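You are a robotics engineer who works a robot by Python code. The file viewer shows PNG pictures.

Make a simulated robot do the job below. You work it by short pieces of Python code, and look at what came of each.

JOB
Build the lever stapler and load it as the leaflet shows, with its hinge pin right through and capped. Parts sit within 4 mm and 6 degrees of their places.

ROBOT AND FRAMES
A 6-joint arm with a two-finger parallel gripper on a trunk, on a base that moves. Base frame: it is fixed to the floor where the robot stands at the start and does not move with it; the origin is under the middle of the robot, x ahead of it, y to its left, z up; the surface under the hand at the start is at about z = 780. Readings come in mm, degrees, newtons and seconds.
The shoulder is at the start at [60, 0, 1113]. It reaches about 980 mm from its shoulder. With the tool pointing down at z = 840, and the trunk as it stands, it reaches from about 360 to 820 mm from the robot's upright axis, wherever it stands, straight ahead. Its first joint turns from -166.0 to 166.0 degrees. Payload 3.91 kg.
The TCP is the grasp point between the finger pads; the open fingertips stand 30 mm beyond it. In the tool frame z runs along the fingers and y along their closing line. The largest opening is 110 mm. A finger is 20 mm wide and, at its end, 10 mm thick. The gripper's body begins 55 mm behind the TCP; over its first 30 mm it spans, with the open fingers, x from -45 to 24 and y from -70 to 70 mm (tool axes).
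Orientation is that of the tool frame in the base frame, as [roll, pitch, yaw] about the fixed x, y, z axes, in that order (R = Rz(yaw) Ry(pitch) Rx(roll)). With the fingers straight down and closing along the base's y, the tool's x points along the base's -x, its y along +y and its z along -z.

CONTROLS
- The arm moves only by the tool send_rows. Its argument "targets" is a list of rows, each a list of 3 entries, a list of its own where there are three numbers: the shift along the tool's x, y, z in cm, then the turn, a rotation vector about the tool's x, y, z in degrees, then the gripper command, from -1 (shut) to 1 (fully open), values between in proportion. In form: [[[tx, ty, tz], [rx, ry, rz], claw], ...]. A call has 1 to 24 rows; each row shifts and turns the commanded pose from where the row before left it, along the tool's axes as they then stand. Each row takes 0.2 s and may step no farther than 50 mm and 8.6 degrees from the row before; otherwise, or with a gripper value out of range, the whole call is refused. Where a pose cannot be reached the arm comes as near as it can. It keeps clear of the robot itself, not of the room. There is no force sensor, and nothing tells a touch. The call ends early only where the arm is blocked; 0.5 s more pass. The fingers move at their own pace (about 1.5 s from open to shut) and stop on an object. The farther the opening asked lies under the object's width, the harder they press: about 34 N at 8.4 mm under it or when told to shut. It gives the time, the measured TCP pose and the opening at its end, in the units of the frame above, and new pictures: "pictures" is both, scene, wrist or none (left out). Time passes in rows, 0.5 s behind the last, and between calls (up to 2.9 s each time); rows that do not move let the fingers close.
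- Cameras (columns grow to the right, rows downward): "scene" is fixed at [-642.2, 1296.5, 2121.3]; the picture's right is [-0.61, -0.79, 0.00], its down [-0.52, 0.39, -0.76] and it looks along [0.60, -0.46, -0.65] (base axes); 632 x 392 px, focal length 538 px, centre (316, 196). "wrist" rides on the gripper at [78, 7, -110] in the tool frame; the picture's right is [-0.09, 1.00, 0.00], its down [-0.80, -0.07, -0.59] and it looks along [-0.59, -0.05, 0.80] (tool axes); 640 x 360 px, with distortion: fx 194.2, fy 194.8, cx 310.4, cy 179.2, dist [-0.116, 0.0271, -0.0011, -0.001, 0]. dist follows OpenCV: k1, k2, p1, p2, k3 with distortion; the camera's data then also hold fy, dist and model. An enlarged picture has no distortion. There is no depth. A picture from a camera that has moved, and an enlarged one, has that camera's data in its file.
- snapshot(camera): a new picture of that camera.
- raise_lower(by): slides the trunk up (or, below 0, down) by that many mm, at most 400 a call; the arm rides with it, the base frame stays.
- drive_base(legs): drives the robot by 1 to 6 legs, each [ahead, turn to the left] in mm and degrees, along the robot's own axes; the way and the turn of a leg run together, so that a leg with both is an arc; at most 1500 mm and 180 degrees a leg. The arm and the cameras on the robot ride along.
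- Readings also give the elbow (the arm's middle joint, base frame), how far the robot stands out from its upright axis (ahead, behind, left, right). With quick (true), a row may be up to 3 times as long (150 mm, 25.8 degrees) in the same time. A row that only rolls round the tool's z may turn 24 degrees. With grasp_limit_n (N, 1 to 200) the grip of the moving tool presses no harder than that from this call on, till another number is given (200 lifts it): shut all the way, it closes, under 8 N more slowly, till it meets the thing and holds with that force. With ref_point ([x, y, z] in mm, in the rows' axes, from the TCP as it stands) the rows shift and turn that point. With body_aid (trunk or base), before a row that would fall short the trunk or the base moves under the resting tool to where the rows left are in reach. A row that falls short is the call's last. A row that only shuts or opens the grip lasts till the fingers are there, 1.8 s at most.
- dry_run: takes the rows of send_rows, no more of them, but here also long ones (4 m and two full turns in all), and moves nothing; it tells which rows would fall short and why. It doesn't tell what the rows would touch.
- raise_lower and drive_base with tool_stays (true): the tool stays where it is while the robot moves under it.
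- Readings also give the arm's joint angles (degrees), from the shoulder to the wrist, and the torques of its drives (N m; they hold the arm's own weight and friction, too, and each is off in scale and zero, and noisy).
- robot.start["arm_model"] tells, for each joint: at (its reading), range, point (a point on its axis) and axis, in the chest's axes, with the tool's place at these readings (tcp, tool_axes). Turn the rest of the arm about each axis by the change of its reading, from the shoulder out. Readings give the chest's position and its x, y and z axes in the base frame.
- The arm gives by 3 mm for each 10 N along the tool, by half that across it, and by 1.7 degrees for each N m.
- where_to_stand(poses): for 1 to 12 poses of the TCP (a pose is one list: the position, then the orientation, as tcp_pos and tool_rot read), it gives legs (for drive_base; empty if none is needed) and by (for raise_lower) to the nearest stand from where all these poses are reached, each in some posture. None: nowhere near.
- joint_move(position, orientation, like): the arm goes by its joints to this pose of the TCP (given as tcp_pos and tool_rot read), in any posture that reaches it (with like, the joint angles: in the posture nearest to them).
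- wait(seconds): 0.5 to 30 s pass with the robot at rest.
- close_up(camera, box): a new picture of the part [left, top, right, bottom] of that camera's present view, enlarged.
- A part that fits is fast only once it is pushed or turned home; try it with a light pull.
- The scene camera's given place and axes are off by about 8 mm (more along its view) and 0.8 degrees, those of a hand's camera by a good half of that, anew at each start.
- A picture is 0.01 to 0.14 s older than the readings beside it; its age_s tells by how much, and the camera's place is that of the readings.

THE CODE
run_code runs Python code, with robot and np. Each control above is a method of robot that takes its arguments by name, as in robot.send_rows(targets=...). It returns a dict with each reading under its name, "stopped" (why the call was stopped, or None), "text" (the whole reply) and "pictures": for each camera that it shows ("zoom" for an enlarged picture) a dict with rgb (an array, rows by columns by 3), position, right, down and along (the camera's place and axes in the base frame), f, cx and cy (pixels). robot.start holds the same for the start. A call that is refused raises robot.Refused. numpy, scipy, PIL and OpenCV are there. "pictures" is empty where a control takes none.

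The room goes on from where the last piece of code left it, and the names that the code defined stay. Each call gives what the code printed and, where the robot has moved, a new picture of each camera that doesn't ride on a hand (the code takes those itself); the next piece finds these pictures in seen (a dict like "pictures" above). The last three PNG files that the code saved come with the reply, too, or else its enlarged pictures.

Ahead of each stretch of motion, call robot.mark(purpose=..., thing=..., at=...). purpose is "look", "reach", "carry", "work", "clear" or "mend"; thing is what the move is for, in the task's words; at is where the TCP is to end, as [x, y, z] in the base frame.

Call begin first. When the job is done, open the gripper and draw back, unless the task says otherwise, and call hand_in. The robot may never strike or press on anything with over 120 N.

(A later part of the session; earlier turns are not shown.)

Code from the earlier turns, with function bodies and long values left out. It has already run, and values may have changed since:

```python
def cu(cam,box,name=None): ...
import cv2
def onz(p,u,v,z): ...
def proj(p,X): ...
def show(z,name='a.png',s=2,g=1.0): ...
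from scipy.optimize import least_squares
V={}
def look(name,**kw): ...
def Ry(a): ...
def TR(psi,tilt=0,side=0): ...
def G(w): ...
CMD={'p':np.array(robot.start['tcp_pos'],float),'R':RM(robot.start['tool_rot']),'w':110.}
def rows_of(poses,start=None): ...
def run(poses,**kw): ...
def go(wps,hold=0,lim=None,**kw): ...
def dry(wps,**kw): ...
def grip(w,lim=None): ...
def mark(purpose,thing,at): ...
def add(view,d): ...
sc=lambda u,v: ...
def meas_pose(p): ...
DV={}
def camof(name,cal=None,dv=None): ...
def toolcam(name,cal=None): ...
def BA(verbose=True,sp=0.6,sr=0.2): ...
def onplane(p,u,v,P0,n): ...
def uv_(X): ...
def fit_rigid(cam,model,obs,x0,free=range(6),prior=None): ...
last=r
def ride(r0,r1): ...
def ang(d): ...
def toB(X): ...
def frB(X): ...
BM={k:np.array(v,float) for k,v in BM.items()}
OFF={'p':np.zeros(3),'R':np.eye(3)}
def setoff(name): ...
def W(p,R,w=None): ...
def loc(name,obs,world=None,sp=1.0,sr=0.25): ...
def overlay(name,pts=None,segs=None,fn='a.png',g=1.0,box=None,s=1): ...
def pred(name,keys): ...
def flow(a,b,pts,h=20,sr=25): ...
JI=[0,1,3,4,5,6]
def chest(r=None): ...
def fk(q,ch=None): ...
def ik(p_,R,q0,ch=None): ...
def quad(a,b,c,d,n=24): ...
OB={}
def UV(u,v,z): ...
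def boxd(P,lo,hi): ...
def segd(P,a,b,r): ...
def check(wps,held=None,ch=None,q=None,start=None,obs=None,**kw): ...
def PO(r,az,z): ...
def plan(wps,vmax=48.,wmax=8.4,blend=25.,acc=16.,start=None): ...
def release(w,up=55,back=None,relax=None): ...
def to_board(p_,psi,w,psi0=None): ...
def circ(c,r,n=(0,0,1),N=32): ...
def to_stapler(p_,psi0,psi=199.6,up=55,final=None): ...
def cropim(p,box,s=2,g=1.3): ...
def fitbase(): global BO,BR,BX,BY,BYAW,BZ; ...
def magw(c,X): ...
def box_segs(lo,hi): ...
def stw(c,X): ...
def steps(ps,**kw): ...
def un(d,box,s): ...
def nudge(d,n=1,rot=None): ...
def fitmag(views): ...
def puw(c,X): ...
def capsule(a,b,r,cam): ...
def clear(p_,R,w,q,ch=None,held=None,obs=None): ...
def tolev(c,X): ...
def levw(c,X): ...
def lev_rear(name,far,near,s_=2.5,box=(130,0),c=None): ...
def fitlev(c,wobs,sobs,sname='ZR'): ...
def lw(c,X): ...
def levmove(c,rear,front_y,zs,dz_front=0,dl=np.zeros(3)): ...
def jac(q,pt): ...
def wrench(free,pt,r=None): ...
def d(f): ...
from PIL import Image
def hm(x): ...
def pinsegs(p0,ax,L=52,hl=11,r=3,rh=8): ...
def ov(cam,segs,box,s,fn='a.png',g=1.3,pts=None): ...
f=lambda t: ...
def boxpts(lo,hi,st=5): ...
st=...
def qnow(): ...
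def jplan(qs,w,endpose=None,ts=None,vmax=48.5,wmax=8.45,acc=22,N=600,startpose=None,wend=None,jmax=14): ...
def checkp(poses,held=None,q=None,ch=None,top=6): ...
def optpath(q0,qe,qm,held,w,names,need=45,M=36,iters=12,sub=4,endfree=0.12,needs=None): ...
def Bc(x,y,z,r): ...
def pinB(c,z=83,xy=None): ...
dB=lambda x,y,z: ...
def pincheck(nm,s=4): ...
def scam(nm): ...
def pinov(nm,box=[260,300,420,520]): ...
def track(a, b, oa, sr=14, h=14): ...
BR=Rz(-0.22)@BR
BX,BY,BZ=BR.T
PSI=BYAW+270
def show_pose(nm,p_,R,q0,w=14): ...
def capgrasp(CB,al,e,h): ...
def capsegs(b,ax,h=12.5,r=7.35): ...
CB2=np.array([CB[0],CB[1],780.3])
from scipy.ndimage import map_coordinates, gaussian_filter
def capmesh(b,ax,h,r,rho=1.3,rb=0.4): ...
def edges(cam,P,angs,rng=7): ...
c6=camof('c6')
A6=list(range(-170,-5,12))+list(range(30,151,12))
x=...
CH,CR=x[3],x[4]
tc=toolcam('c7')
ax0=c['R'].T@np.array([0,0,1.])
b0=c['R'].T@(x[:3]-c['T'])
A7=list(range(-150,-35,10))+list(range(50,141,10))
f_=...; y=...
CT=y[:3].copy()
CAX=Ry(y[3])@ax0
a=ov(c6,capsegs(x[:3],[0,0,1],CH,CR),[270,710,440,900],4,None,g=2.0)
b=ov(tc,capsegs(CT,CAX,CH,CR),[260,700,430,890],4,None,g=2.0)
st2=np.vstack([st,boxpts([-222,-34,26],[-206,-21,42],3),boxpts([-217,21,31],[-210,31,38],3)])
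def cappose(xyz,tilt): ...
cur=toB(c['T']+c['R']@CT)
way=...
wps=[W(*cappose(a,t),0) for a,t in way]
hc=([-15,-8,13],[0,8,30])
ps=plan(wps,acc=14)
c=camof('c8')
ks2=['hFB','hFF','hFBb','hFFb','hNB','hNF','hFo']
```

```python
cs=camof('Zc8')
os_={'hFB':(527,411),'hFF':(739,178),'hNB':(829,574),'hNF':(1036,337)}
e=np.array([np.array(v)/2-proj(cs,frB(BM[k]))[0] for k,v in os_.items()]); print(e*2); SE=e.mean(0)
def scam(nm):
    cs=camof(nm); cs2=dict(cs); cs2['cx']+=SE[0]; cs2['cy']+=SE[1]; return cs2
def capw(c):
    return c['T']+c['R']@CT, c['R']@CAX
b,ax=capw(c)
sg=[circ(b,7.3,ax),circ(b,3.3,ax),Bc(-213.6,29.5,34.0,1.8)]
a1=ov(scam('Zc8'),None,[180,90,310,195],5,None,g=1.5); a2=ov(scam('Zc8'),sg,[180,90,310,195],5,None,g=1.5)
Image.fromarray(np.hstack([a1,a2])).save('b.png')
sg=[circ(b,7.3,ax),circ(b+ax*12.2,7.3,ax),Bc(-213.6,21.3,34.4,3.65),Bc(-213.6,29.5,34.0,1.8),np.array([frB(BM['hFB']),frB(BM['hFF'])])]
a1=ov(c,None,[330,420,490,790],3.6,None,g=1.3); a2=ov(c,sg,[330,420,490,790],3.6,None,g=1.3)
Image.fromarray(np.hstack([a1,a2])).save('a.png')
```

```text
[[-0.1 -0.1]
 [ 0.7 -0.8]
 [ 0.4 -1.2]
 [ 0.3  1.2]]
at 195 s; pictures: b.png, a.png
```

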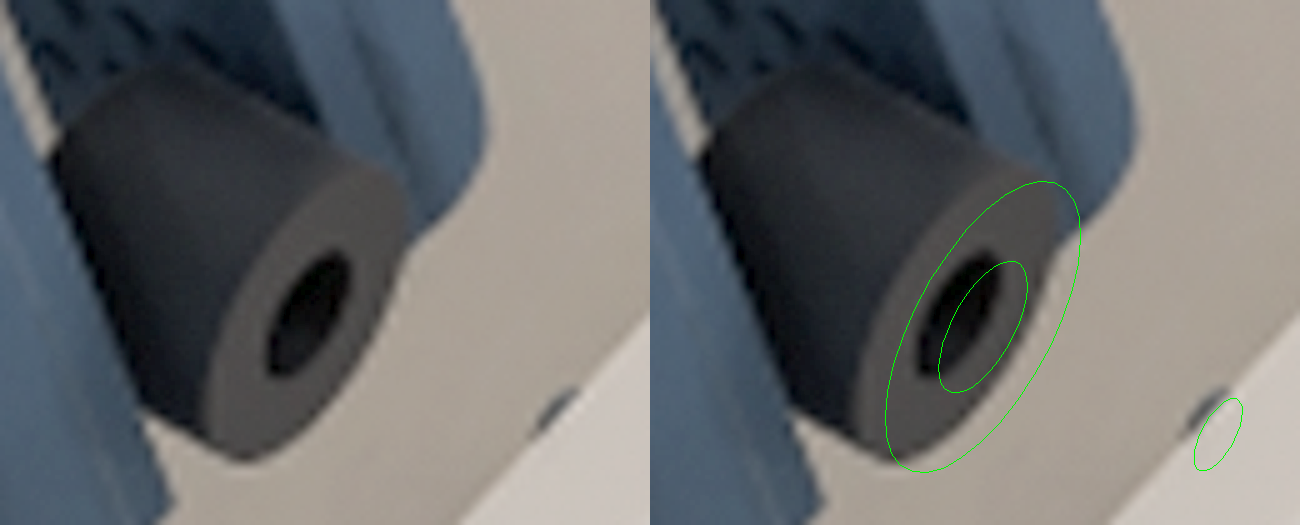

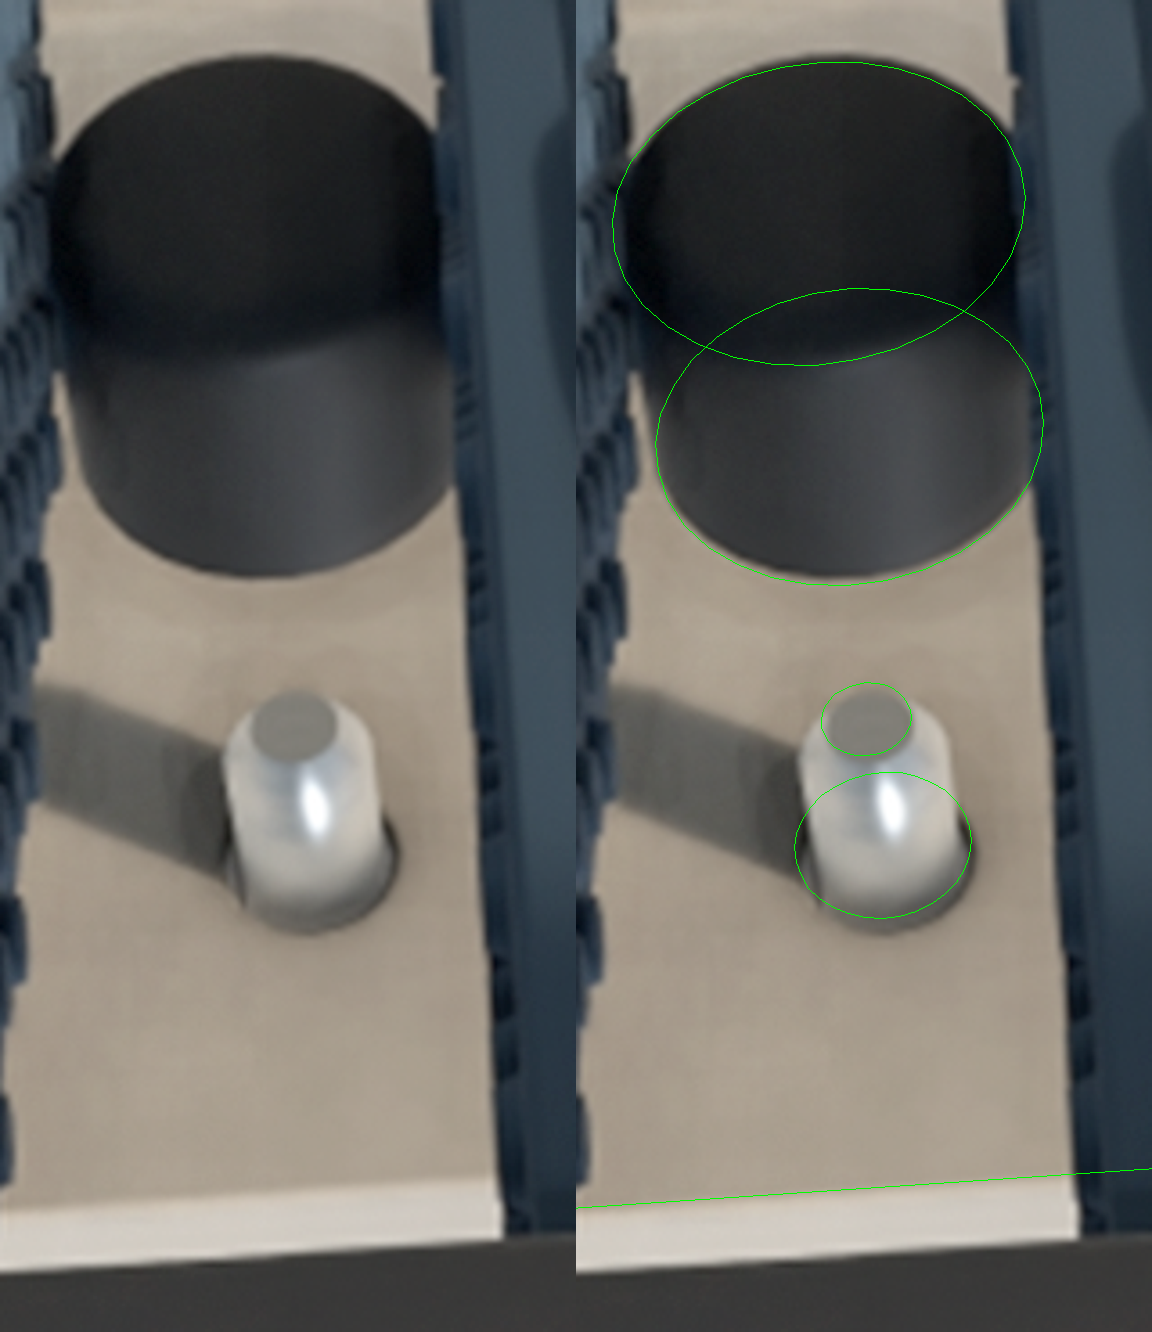

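```python
tc=toolcam('c8'); y=np.r_[CT,0.]; A8=list(range(-150,-35,10))+list(range(40,171,10))
for it in range(2):
    E=edges(tc,capmesh(y[:3],Ry(y[3])@CAX,CH,CR),A8,rng=4)
    def res(z):
        uv=proj(tc,capmesh(z[:3],Ry(z[3])@CAX,z[4],z[5])); return np.r_[[np.max(uv@n)-p_@n for n,p_ in E],(z[:3]-CT)@CAX/0.3,z[3]/0.5,(z[4]-CH)/0.5,(z[5]-CR)/0.2]
    f_=least_squares(res,np.r_[y,CH,CR],loss='soft_l1',f_scale=0.5); y=f_.x[:4]
print(f_.x.round(2),f_.fun.round(1))
CT=y[:3].copy(); CAX=Ry(y[3])@CAX; CH,CR=f_.x[4:6]
los=CT-tc['position']; los/=np.linalg.norm(los)
def blob(cam,uv0,h=22):
    # centre of the dark hole in the cap's face
    G=cam['rgb'].astype(float).mean(2); x0,y0=int(uv0[0])-h,int(uv0[1])-h; g=gaussian_filter(G[y0:y0+2*h,x0:x0+2*h],0.6)
    from scipy.ndimage import label
    g4=cv2.resize(g,None,fx=4,fy=4,interpolation=cv2.INTER_CUBIC); sub=g4[4*h-20:4*h+20,4*h-20:4*h+20]
    th=(np.percentile(sub,10)+np.median(g4[(g4>35)&(g4<80)]))/2
    L,_=label(g4<th); j,i=np.unravel_index(sub.argmin(),sub.shape); m=L==L[4*h-20+j,4*h-20+i]; yy,xx=np.nonzero(m)
    return np.array([x0+(xx.mean()+.5)/4,y0+(yy.mean()+.5)/4]),m.sum()/16
mu=blob(V['Zc8'],(241.6,153)); print(mu)
def solve(nm,wobs,sobs,edge=None,ctvar=0.5):
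    cs=scam('Z'+nm)
    def res(x):
        c=camof(nm,dv=x[:6]); r=[]
        for X,uv,sg in wobs: r+=list((proj(c,frB(X))[0]-np.array(uv))/sg)
        if edge is not None:
            a,b=proj(c,[frB(BM['hFB']),frB(BM['hFF'])]); n=np.array([a[1]-b[1],b[0]-a[0]]); n/=np.linalg.norm(n)
            r+=[(np.array(p_)-a)@n/0.8 for p_ in edge]
        m=c['T']+c['R']@(CT+los*x[6])
        if sobs is not None: r+=list((proj(cs,m)[0]-sobs)/0.4)
        return np.r_[r,x[:3]/0.9,x[3:6]/0.2,x[6]/ctvar]
    f_=least_squares(res,np.zeros(7)); DV[nm]=f_.x[:6]; c=camof(nm)
    m=toB(c['T']+c['R']@(CT+los*f_.x[6])); J=f_.jac; 
    print('dv',f_.x.round(2),'res',f_.fun.round(1)); 
    with np.printoptions(precision=2): print('mouth',m,'axis',(c['R']@CAX)@BR*57.3)
    return c,m,f_.x[6]
cr=lambda u,v:(330+u/3.6,420+v/3.6)
c,m,dl=solve('c8',[(BM['hFo'],cr(310,859),0.6)],mu[0],edge=[cr(10,1214),cr(490,1180)])
for z_ in (33.8,34.0): print('tip',toB(onz(c,*cr(294,726),797.8+z_)).round(2))
b,ax=capw(c); b=frB(m)
sg=[circ(b,7.3,ax),circ(b,3.2,ax),Bc(-213.6,29.5,34.0,1.8)]
a1=ov(scam('Zc8'),sg,[180,90,310,195],5,'b.png',g=1.5)
sg=[circ(b,7.3,ax),circ(b+ax*12.2,7.3,ax),Bc(-213.6,21.3,34.4,3.65),Bc(-213.6,29.5,34.0,1.8),np.array([frB(BM['hFB']),frB(BM['hFF'])])]
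a2=ov(c,sg,[350,570,480,770],6,'a.png',g=1.1)
```

```text
[-14.1  -0.   22.6  -0.1  13.1   7.4] [ 0.6  0.2  0.1  0.  -0.   0.2 -0.1 -0.3 -0.2 -0.1  0.  -0.1 -0.1  0.1 -0.1  0.1  0.4  0.4  0.1 -0.1 -0.1 -0.3 -0.5 -0.8 -0.8  2.7  0.  -0.2 -0.3  0.3]
(array([241.7, 152.9]), np.float64(262.9375))
dv [ 1.2  0.6  0.4  0.  -0.1  0.1  0.1] res [ 0.5 -1.5 -0.7 -1.4  0.6 -0.5  1.4  0.7  0.5  0.2 -0.3  0.6  0.1]
mouth [-213.01   45.33   31.48] axis [-0.33 57.3  -0.13]
tip [-213.6   29.6   33.8]
tip [-213.6   29.9   34. ]
at 195 s; pictures: b.png, a.png
```

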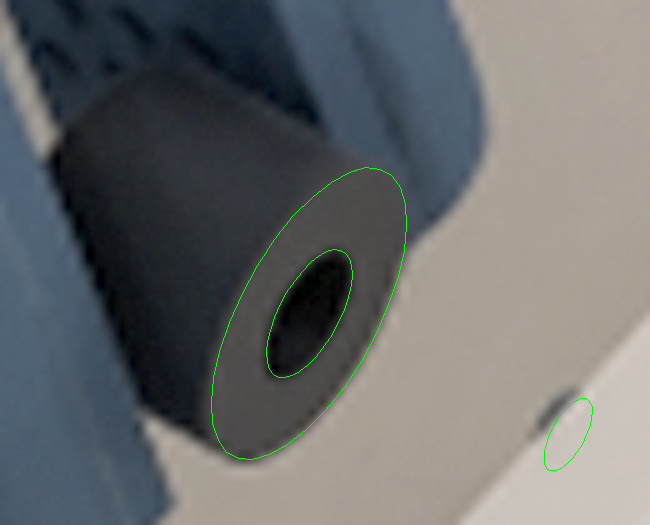

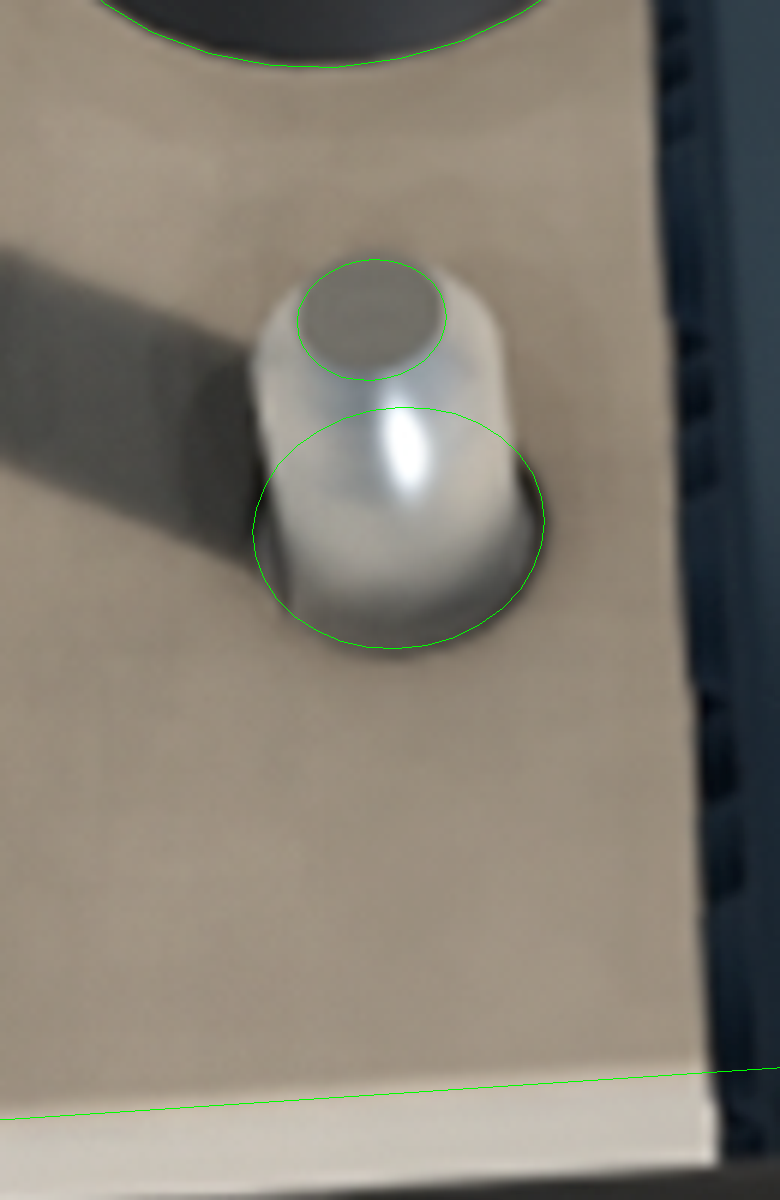

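```python
dB=lambda x,y,z: BX*x+BY*y+BZ*z
p=CMD['p']; 
r=run([(p+dB(-0.4,-5,1.8),CMD['R'],0),(p+dB(-0.6,-10.5,2.5),CMD['R'],0),(p+dB(-0.6,-12.8,2.5),CMD['R'],0)])
def capcheck(nm):
    look(nm,xr=(-0.35,0.45),yr=(-0.5,0.25)); V['Z'+nm]=cu('scene',[236,292,278,322])
    c=camof(nm); m=c['T']+c['R']@CT; print('mouth(meas)',toB(m))
    return c
def tmatch(A,B,uv,guess,h=14,sr=8):
    A=cv2.cvtColor(A,cv2.COLOR_RGB2GRAY).astype(np.float32); B=cv2.cvtColor(B,cv2.COLOR_RGB2GRAY).astype(np.float32)
    hx,hy=(h,h) if np.isscalar(h) else h
    Tm=cv2.getRectSubPix(A,(2*hx+1,2*hy+1),tuple(map(float,uv))); S=cv2.getRectSubPix(B,(2*(hx+sr)+1,2*(hy+sr)+1),tuple(map(float,guess)))
    Tm=cv2.resize(Tm,None,fx=8,fy=8,interpolation=cv2.INTER_CUBIC); S=cv2.resize(S,None,fx=8,fy=8,interpolation=cv2.INTER_CUBIC)
    m=cv2.matchTemplate(S,Tm,cv2.TM_CCOEFF_NORMED); _,mx,_,l=cv2.minMaxLoc(m)
    return np.array(guess)+np.array(l)/8-sr,mx
def scene_mouth(nm):
    c=camof(nm); cs=scam('Z'+nm); g=proj(cs,c['T']+c['R']@CT)[0]-mu[0]; out=[]
    for uv in [(196,120),(145,136),(215,105),(135,195)]:
        q_,mx=tmatch(V['Zc8']['rgb'],V['Z'+nm]['rgb'],uv,np.array(uv)+g,h=12,sr=10); out.append(np.r_[q_-uv,mx])
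    out=np.array(out); print(out.round(2).tolist()); ok=out[:,2]>0.9
    print('head shift',tmatch(V['Zc8']['rgb'],V['Z'+nm]['rgb'],(508,275),(508,275),h=12,sr=12),'block',tmatch(V['Zc8']['rgb'],V['Z'+nm]['rgb'],(414,287),(414,287),h=12,sr=6))
    return mu[0]+np.median(out[ok,:2],0)
c=capcheck('c9'); sm=scene_mouth('c9')
def capov(nm,box=[340,500,480,720],s=5.5):
    c=camof(nm); b,ax=capw(c)
    sg=[circ(b,CR,ax),Bc(-213.6,21.3,34.4,3.65),Bc(-213.6,29.7,33.9,1.8),np.array([frB(BM['hFB']),frB(BM['hFF'])])]
    a1=ov(c,None,box,s,None,g=1.2); a2=ov(c,sg,box,s,None,g=1.2)
    Image.fromarray(np.hstack([a1,a2])).save('a.png')
    ov(scam('Z'+nm),[circ(b,CR,ax),circ(b,3.2,ax)],[150,60,560,340],3,'b.png',g=1.3)
capov('c9')
```

```text
t 196.1 tcp [314.8, 834.7, 850.9] d [-0.6 -0.8  0.6] rot [179.8, 15.1, 19.6] drot [0.2 0.1 0.1] w 13.8 stop None
   q [8.4, 66.3, 0.0, 74.0, 13.9, 51.1, -142.5] tq [0.61, -25.03, -0.82, -5.59, 0.21, 0.21, -0.2] chest [96.1, 200.1, 1182.2]
mouth(meas) [-213.5   32.5   34.6]
[[36.82, 18.73, 1.0], [37.2, 19.11, 0.99], [36.82, 18.73, 0.94], [36.82, 19.23, 1.0]]
head shift (array([508., 275.]), 0.9987266659736633) block (array([414., 287.]), 0.9996105432510376)
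at 196 s; pictures: scene, a.png, b.png
```

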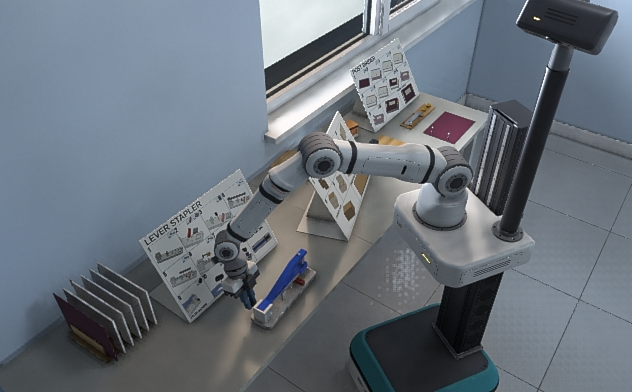

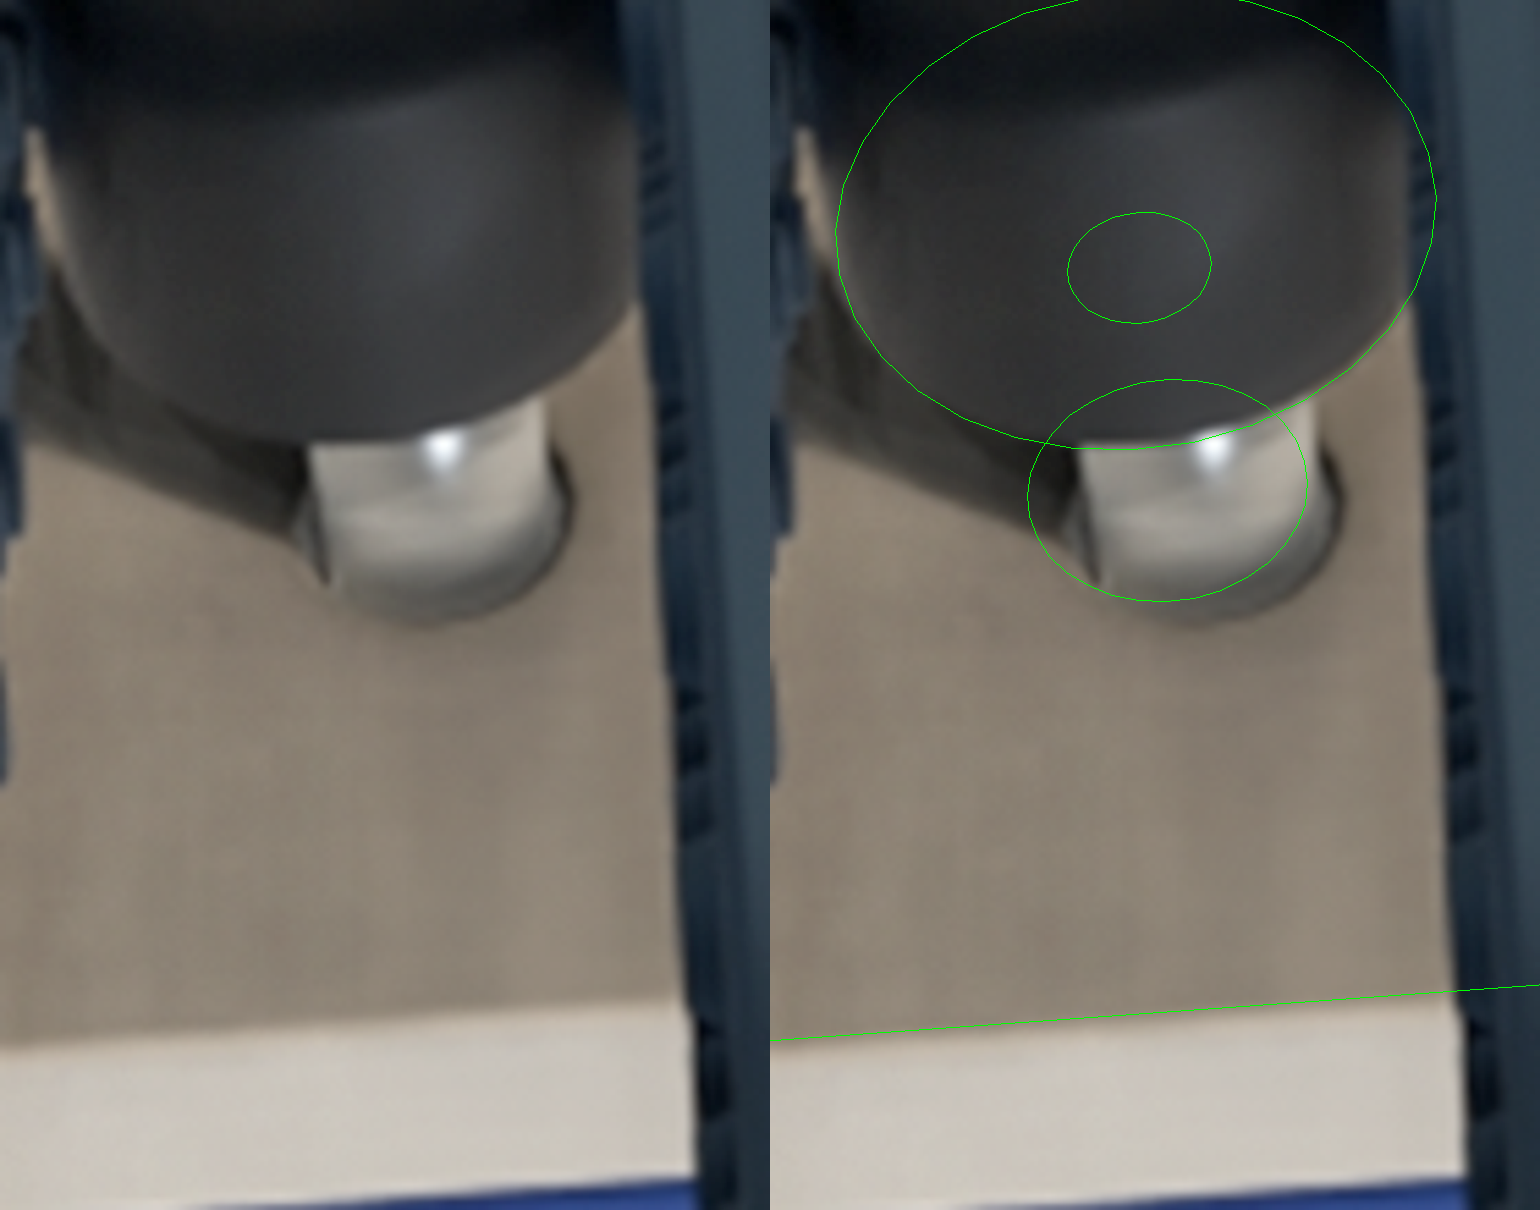

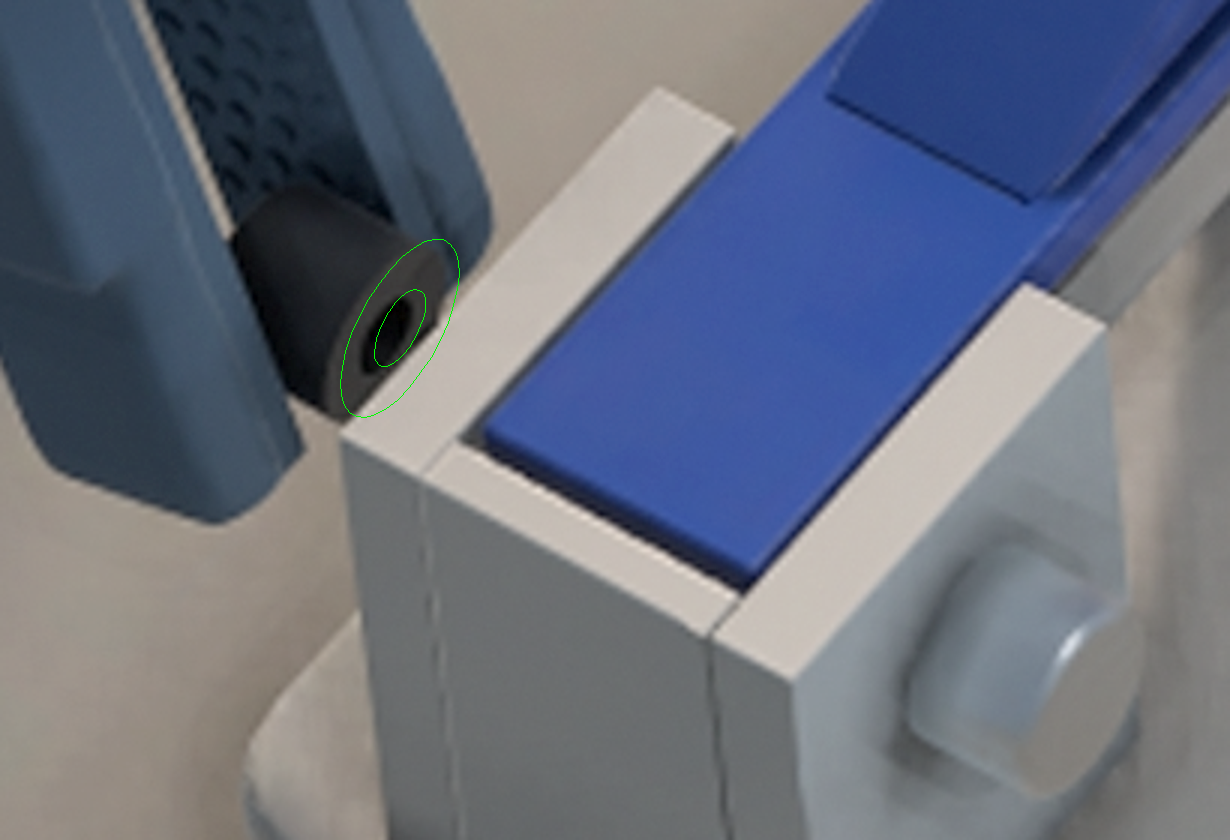

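```python
H8=np.array(cr(310,859))
def edge_pts(nm):
    c=camof(nm); a,b=proj(c,[frB(BM['hFB']),frB(BM['hFF'])]); G=gaussian_filter(V[nm]['rgb'].astype(float).mean(2),0.8); out=[]
    for u in (360,390,420,450):
        v0=a[1]+(b[1]-a[1])*(u-a[0])/(b[0]-a[0]); t=np.linspace(-14,14,113)
        pr=np.mean([map_coordinates(G,[v0+t-0.08*k,np.full_like(t,u+k)],order=1) for k in range(-6,7)],0)
        g=np.gradient(pr); j=g.argmax(); w=np.clip(g[max(0,j-8):j+9]-0.5*g[j],0,None); out.append((u+.5,v0+.5+(t[max(0,j-8):j+9]*w).sum()/w.sum()))
    return out
def capsolve(nm,sm,hole=True):
    DV.pop(nm,None); c=camof(nm); g=proj(c,frB(BM['hFo']))[0]+[0,11]
    wobs=[]
    if hole:
        q_,mx=tmatch(V['c8']['rgb'],V[nm]['rgb'],H8+[3,11],g,h=(28,12),sr=14); print('hole',q_-[3,11],mx)
        s_=1.0*np.linalg.norm(camof('c8')['position']-frB(BM['hFo']))/np.linalg.norm(c['position']-frB(BM['hFo']))
        wobs=[(BM['hFo'],q_-np.array([3,11])*s_,0.6)]
    return solve(nm,wobs,sm,edge=edge_pts(nm)[::3],ctvar=0.05)
c,m,_=capsolve('c8',mu[0]); c,m,_=capsolve('c9',sm); capov('c9')
```

```text
hole [416.1 658.7] 0.9998525977134705
dv [ 1.1  0.6  0.4  0.1 -0.1  0.1  0. ] res [ 0.6 -2.  -1.2 -1.7  0.6 -0.6  1.3  0.7  0.5  0.3 -0.4  0.7  0. ]
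mouth [-213.03   45.31   31.53] axis [-0.35 57.3  -0.11]
hole [418.5 594.2] 0.9430235624313354
dv [ 0.2  1.1 -0.1  0.1 -0.1  0.1  0. ] res [ 1.  -2.7 -2.  -2.   1.  -1.2  0.2  1.2 -0.1  0.6 -0.8  0.6  0.2]
mouth [-214.42   33.13   34.42] axis [-0.37 57.3   0.03]
at 196 s; pictures: a.png, b.png
```

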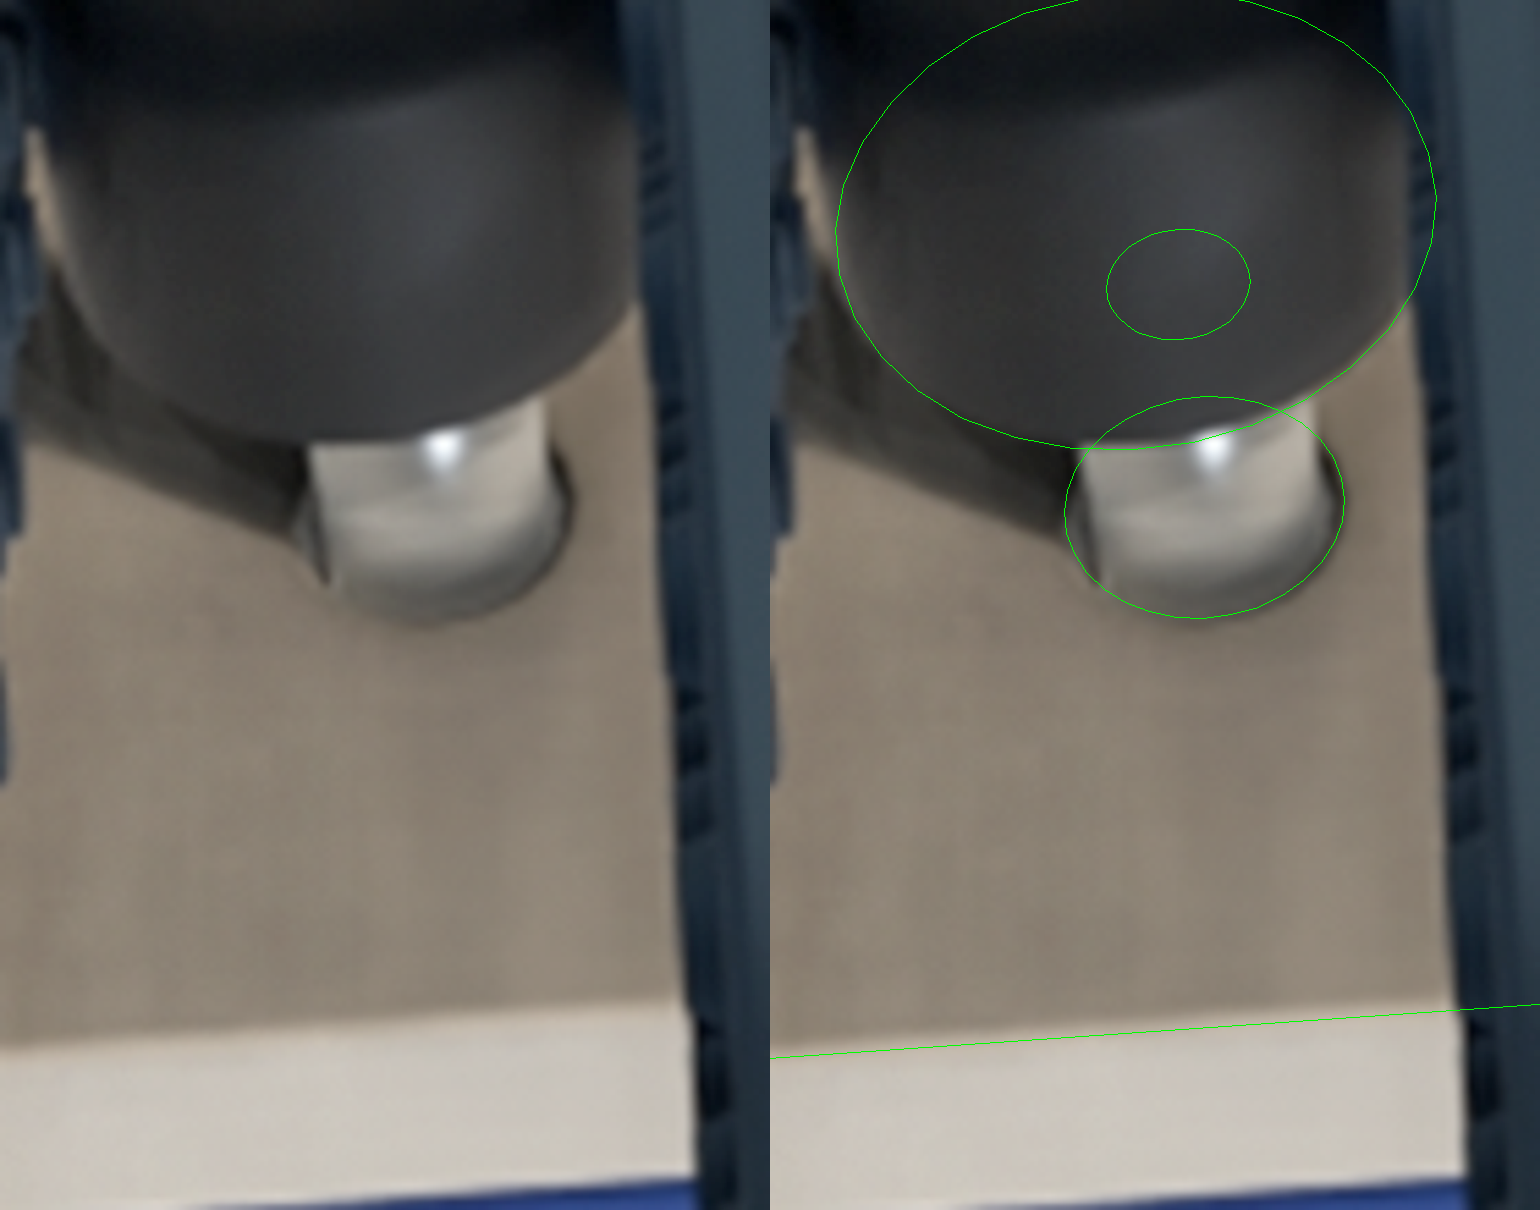

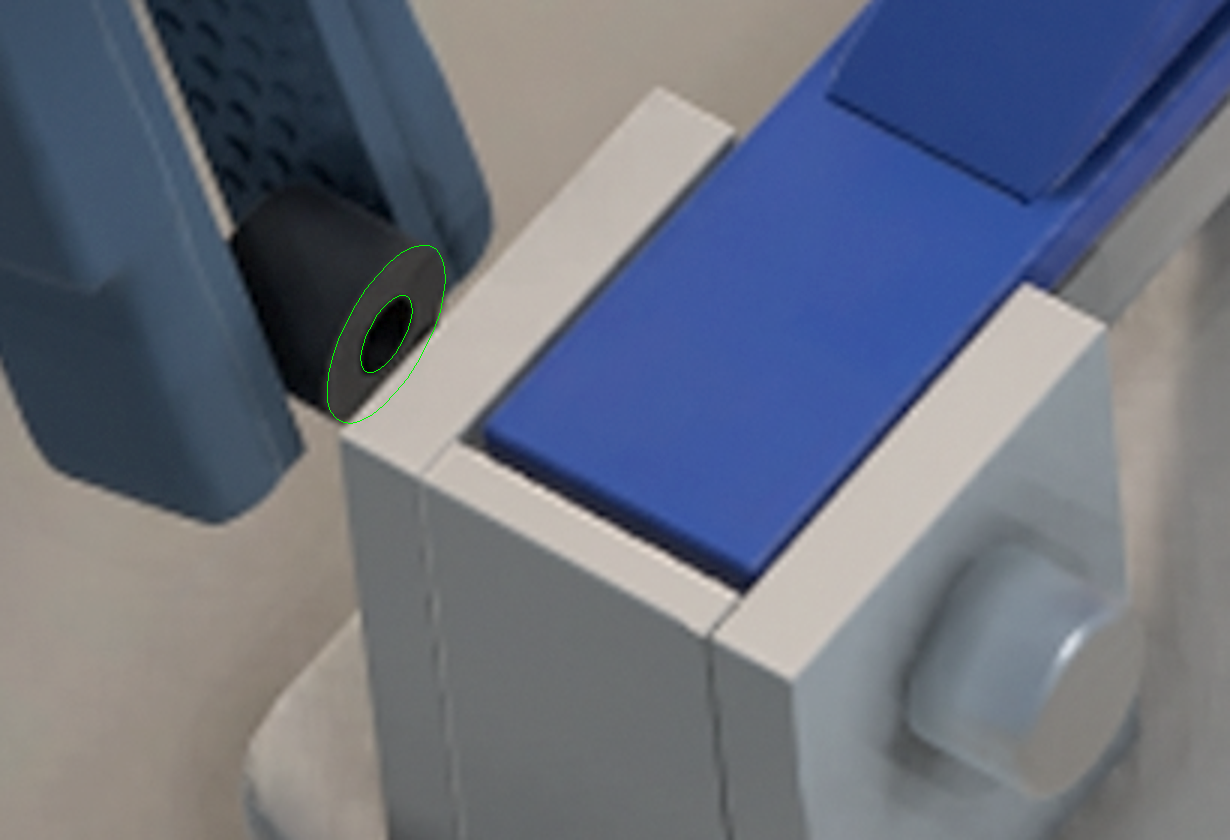

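```python
mark('work','cap',cappose([-213.6,21.5,34.3],15)[0])
frc=np.array(last['joint torques'])[JI]
r=nudge(dB(0.8,-3.4,0))
c=capcheck('c10'); sm=scene_mouth('c10'); c,m,_=capsolve('c10',sm); capov('c10')
```

```text
t 196.6 tcp [311.8, 831.8, 853.0] d [-0.6 -1.8  2.7] rot [179.8, 15.0, 19.6] drot [ 0.2 -0.   0.1] w 13.8 stop None
   q [8.2, 65.7, 0.0, 75.1, 14.1, 50.5, -142.5] tq [0.59, -24.13, -1.2, -6.02, 0.02, 0.37, -0.02] chest [95.8, 199.8, 1182.2]
mouth(meas) [-211.8   28.4   36. ]
[[53.08, 16.4, 0.99], [53.83, 17.27, 0.99], [53.08, 16.27, 0.93], [52.96, 16.9, 1.0]]
head shift (array([508.4, 275.1]), 0.9874134063720703) block (array([414., 287.]), 0.9996300339698792)
hole [408.4 559.5] 0.30240386724472046
dv [ 0.5  1.7  0.1 -0.3  0.6 -0.1 -0. ] res [-0.  10.   6.4  6.4  0.1  1.2  0.5  1.9  0.1 -1.3  3.2 -0.6 -0.5]
mouth [-213.22   29.25   36.27] axis [-0.21 57.29 -0.77]
at 197 s; pictures: scene, a.png, b.png
```

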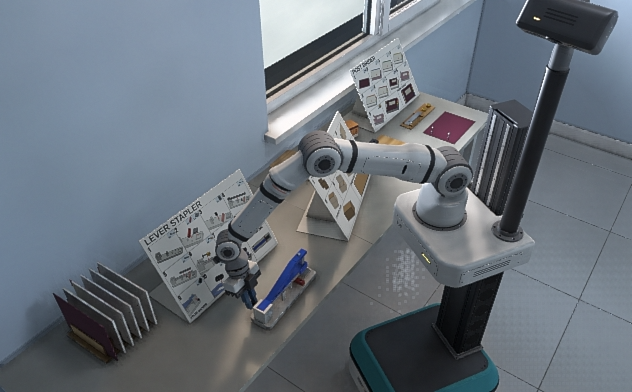

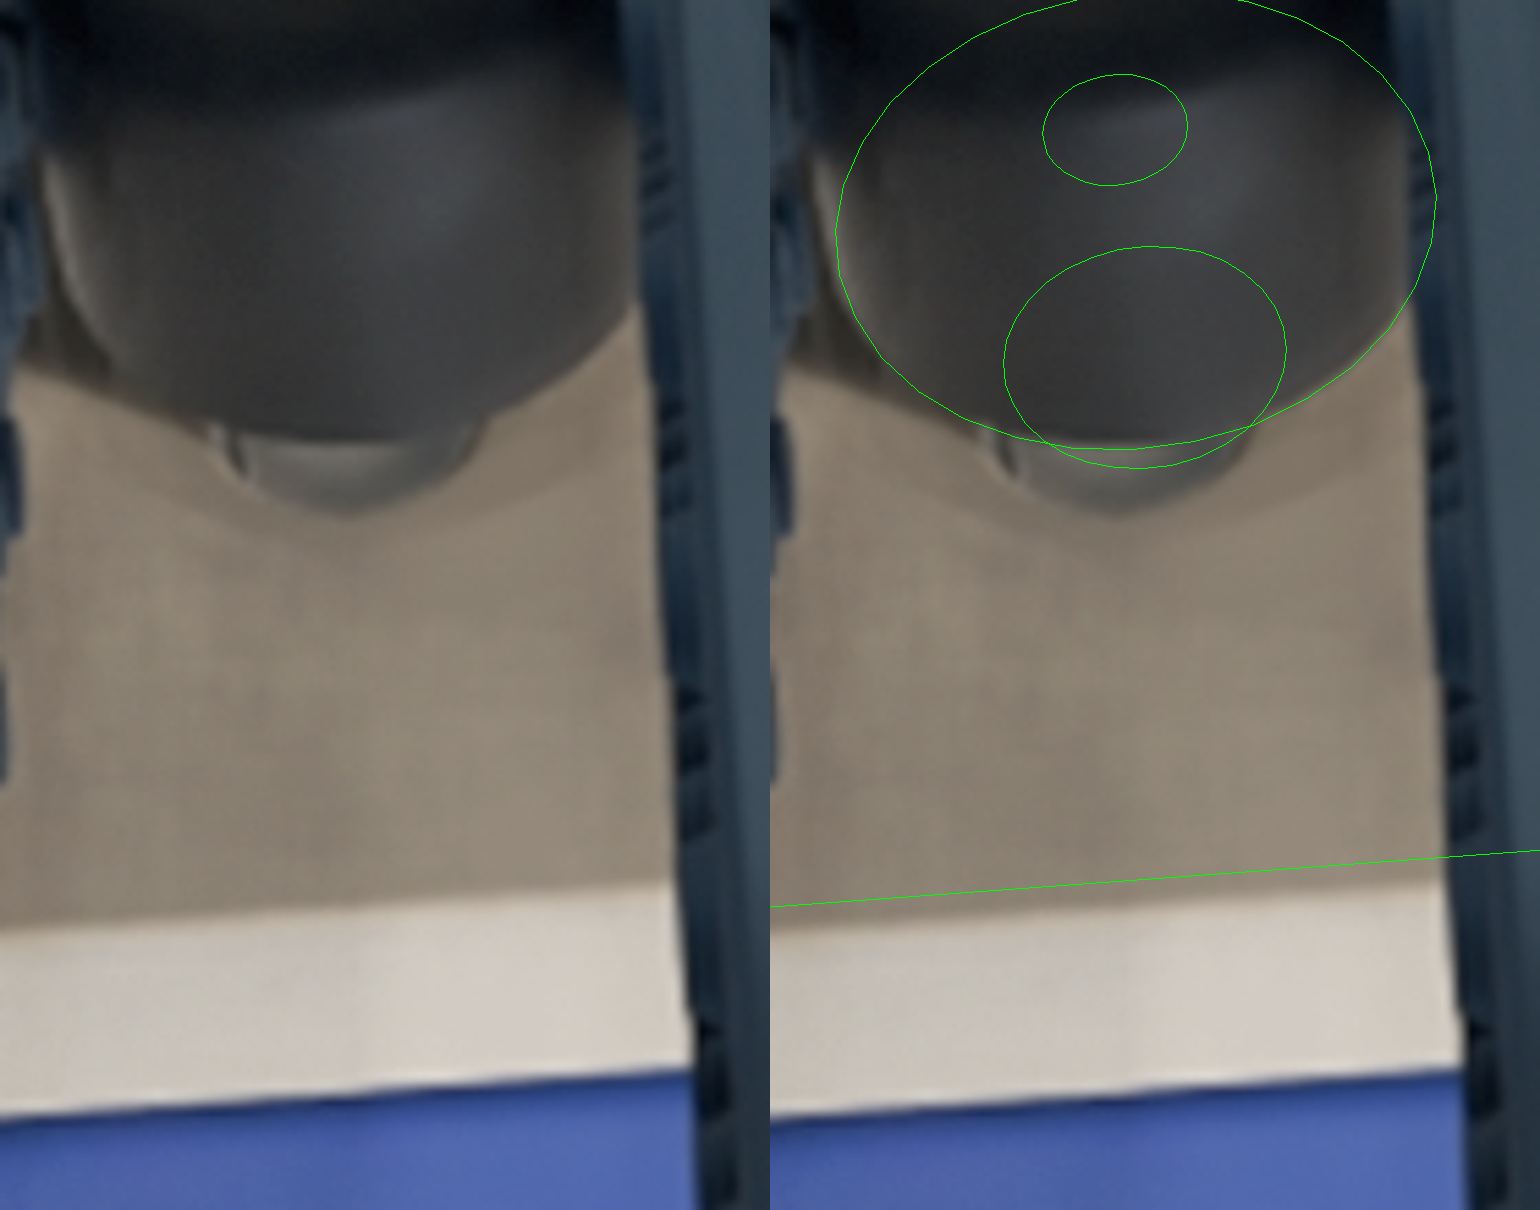

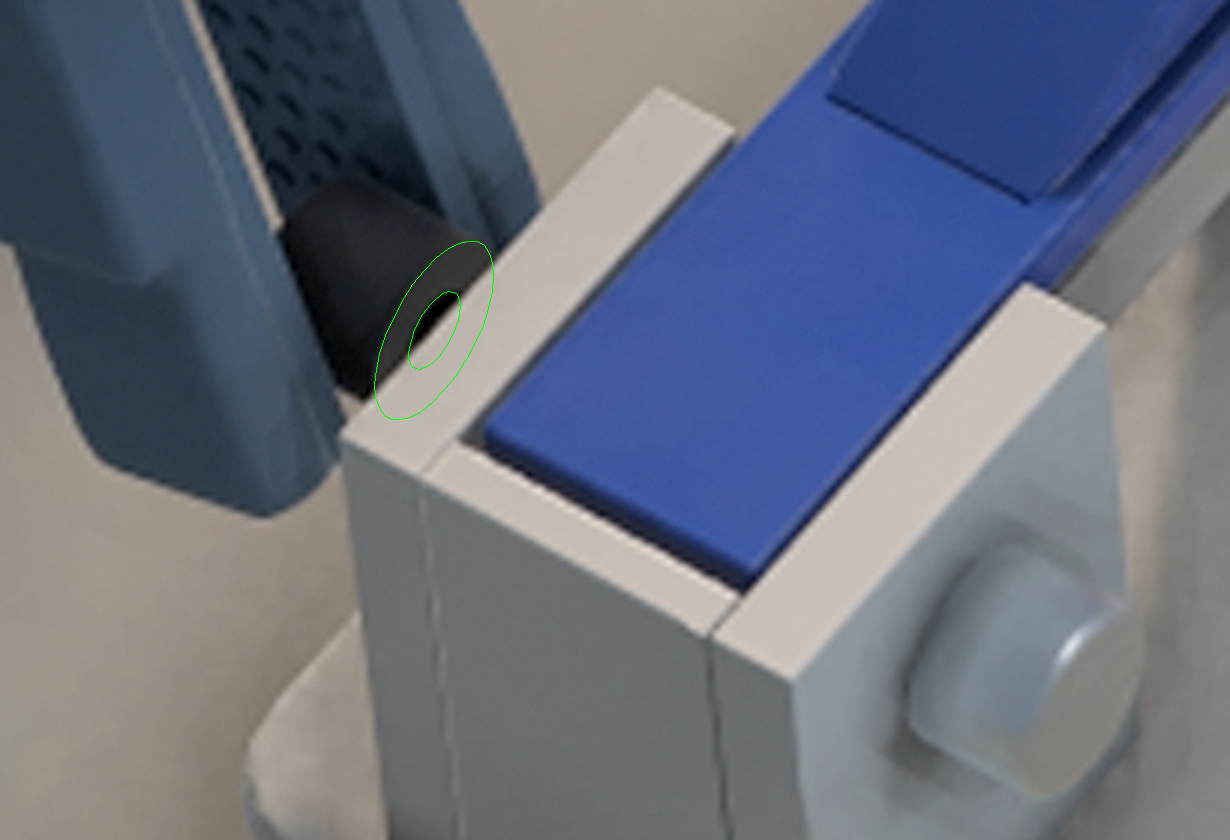

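```python
def rimsolve(nm,sm,rim=None):
    DV.pop(nm,None); wobs=[]
    if rim is not None: wobs=[(BM['hFo'],(340+(rim[0]+4)/5.5,500+(rim[1]-108)/5.5),0.6)]
    return solve(nm,wobs,sm,edge=edge_pts(nm)[::3],ctvar=0.05)
c,m,_=rimsolve('c10',sm,(346,516)); capov('c10')
# features right of the fingers for later tracking
ov(c,None,[560,330,928,760],2.5,'c.png',g=1.2);
```

```text
dv [ 0.9  1.2 -0.4  0.1 -0.2  0.   0. ] res [ 0.5 -3.  -1.9 -2.2  0.6 -0.7  1.   1.3 -0.4  0.4 -1.1  0.2  0.1]
mouth [-212.57   29.77   35.52] axis [-0.36 57.3   0.16]
at 197 s; pictures: a.png, b.png, c.png
```

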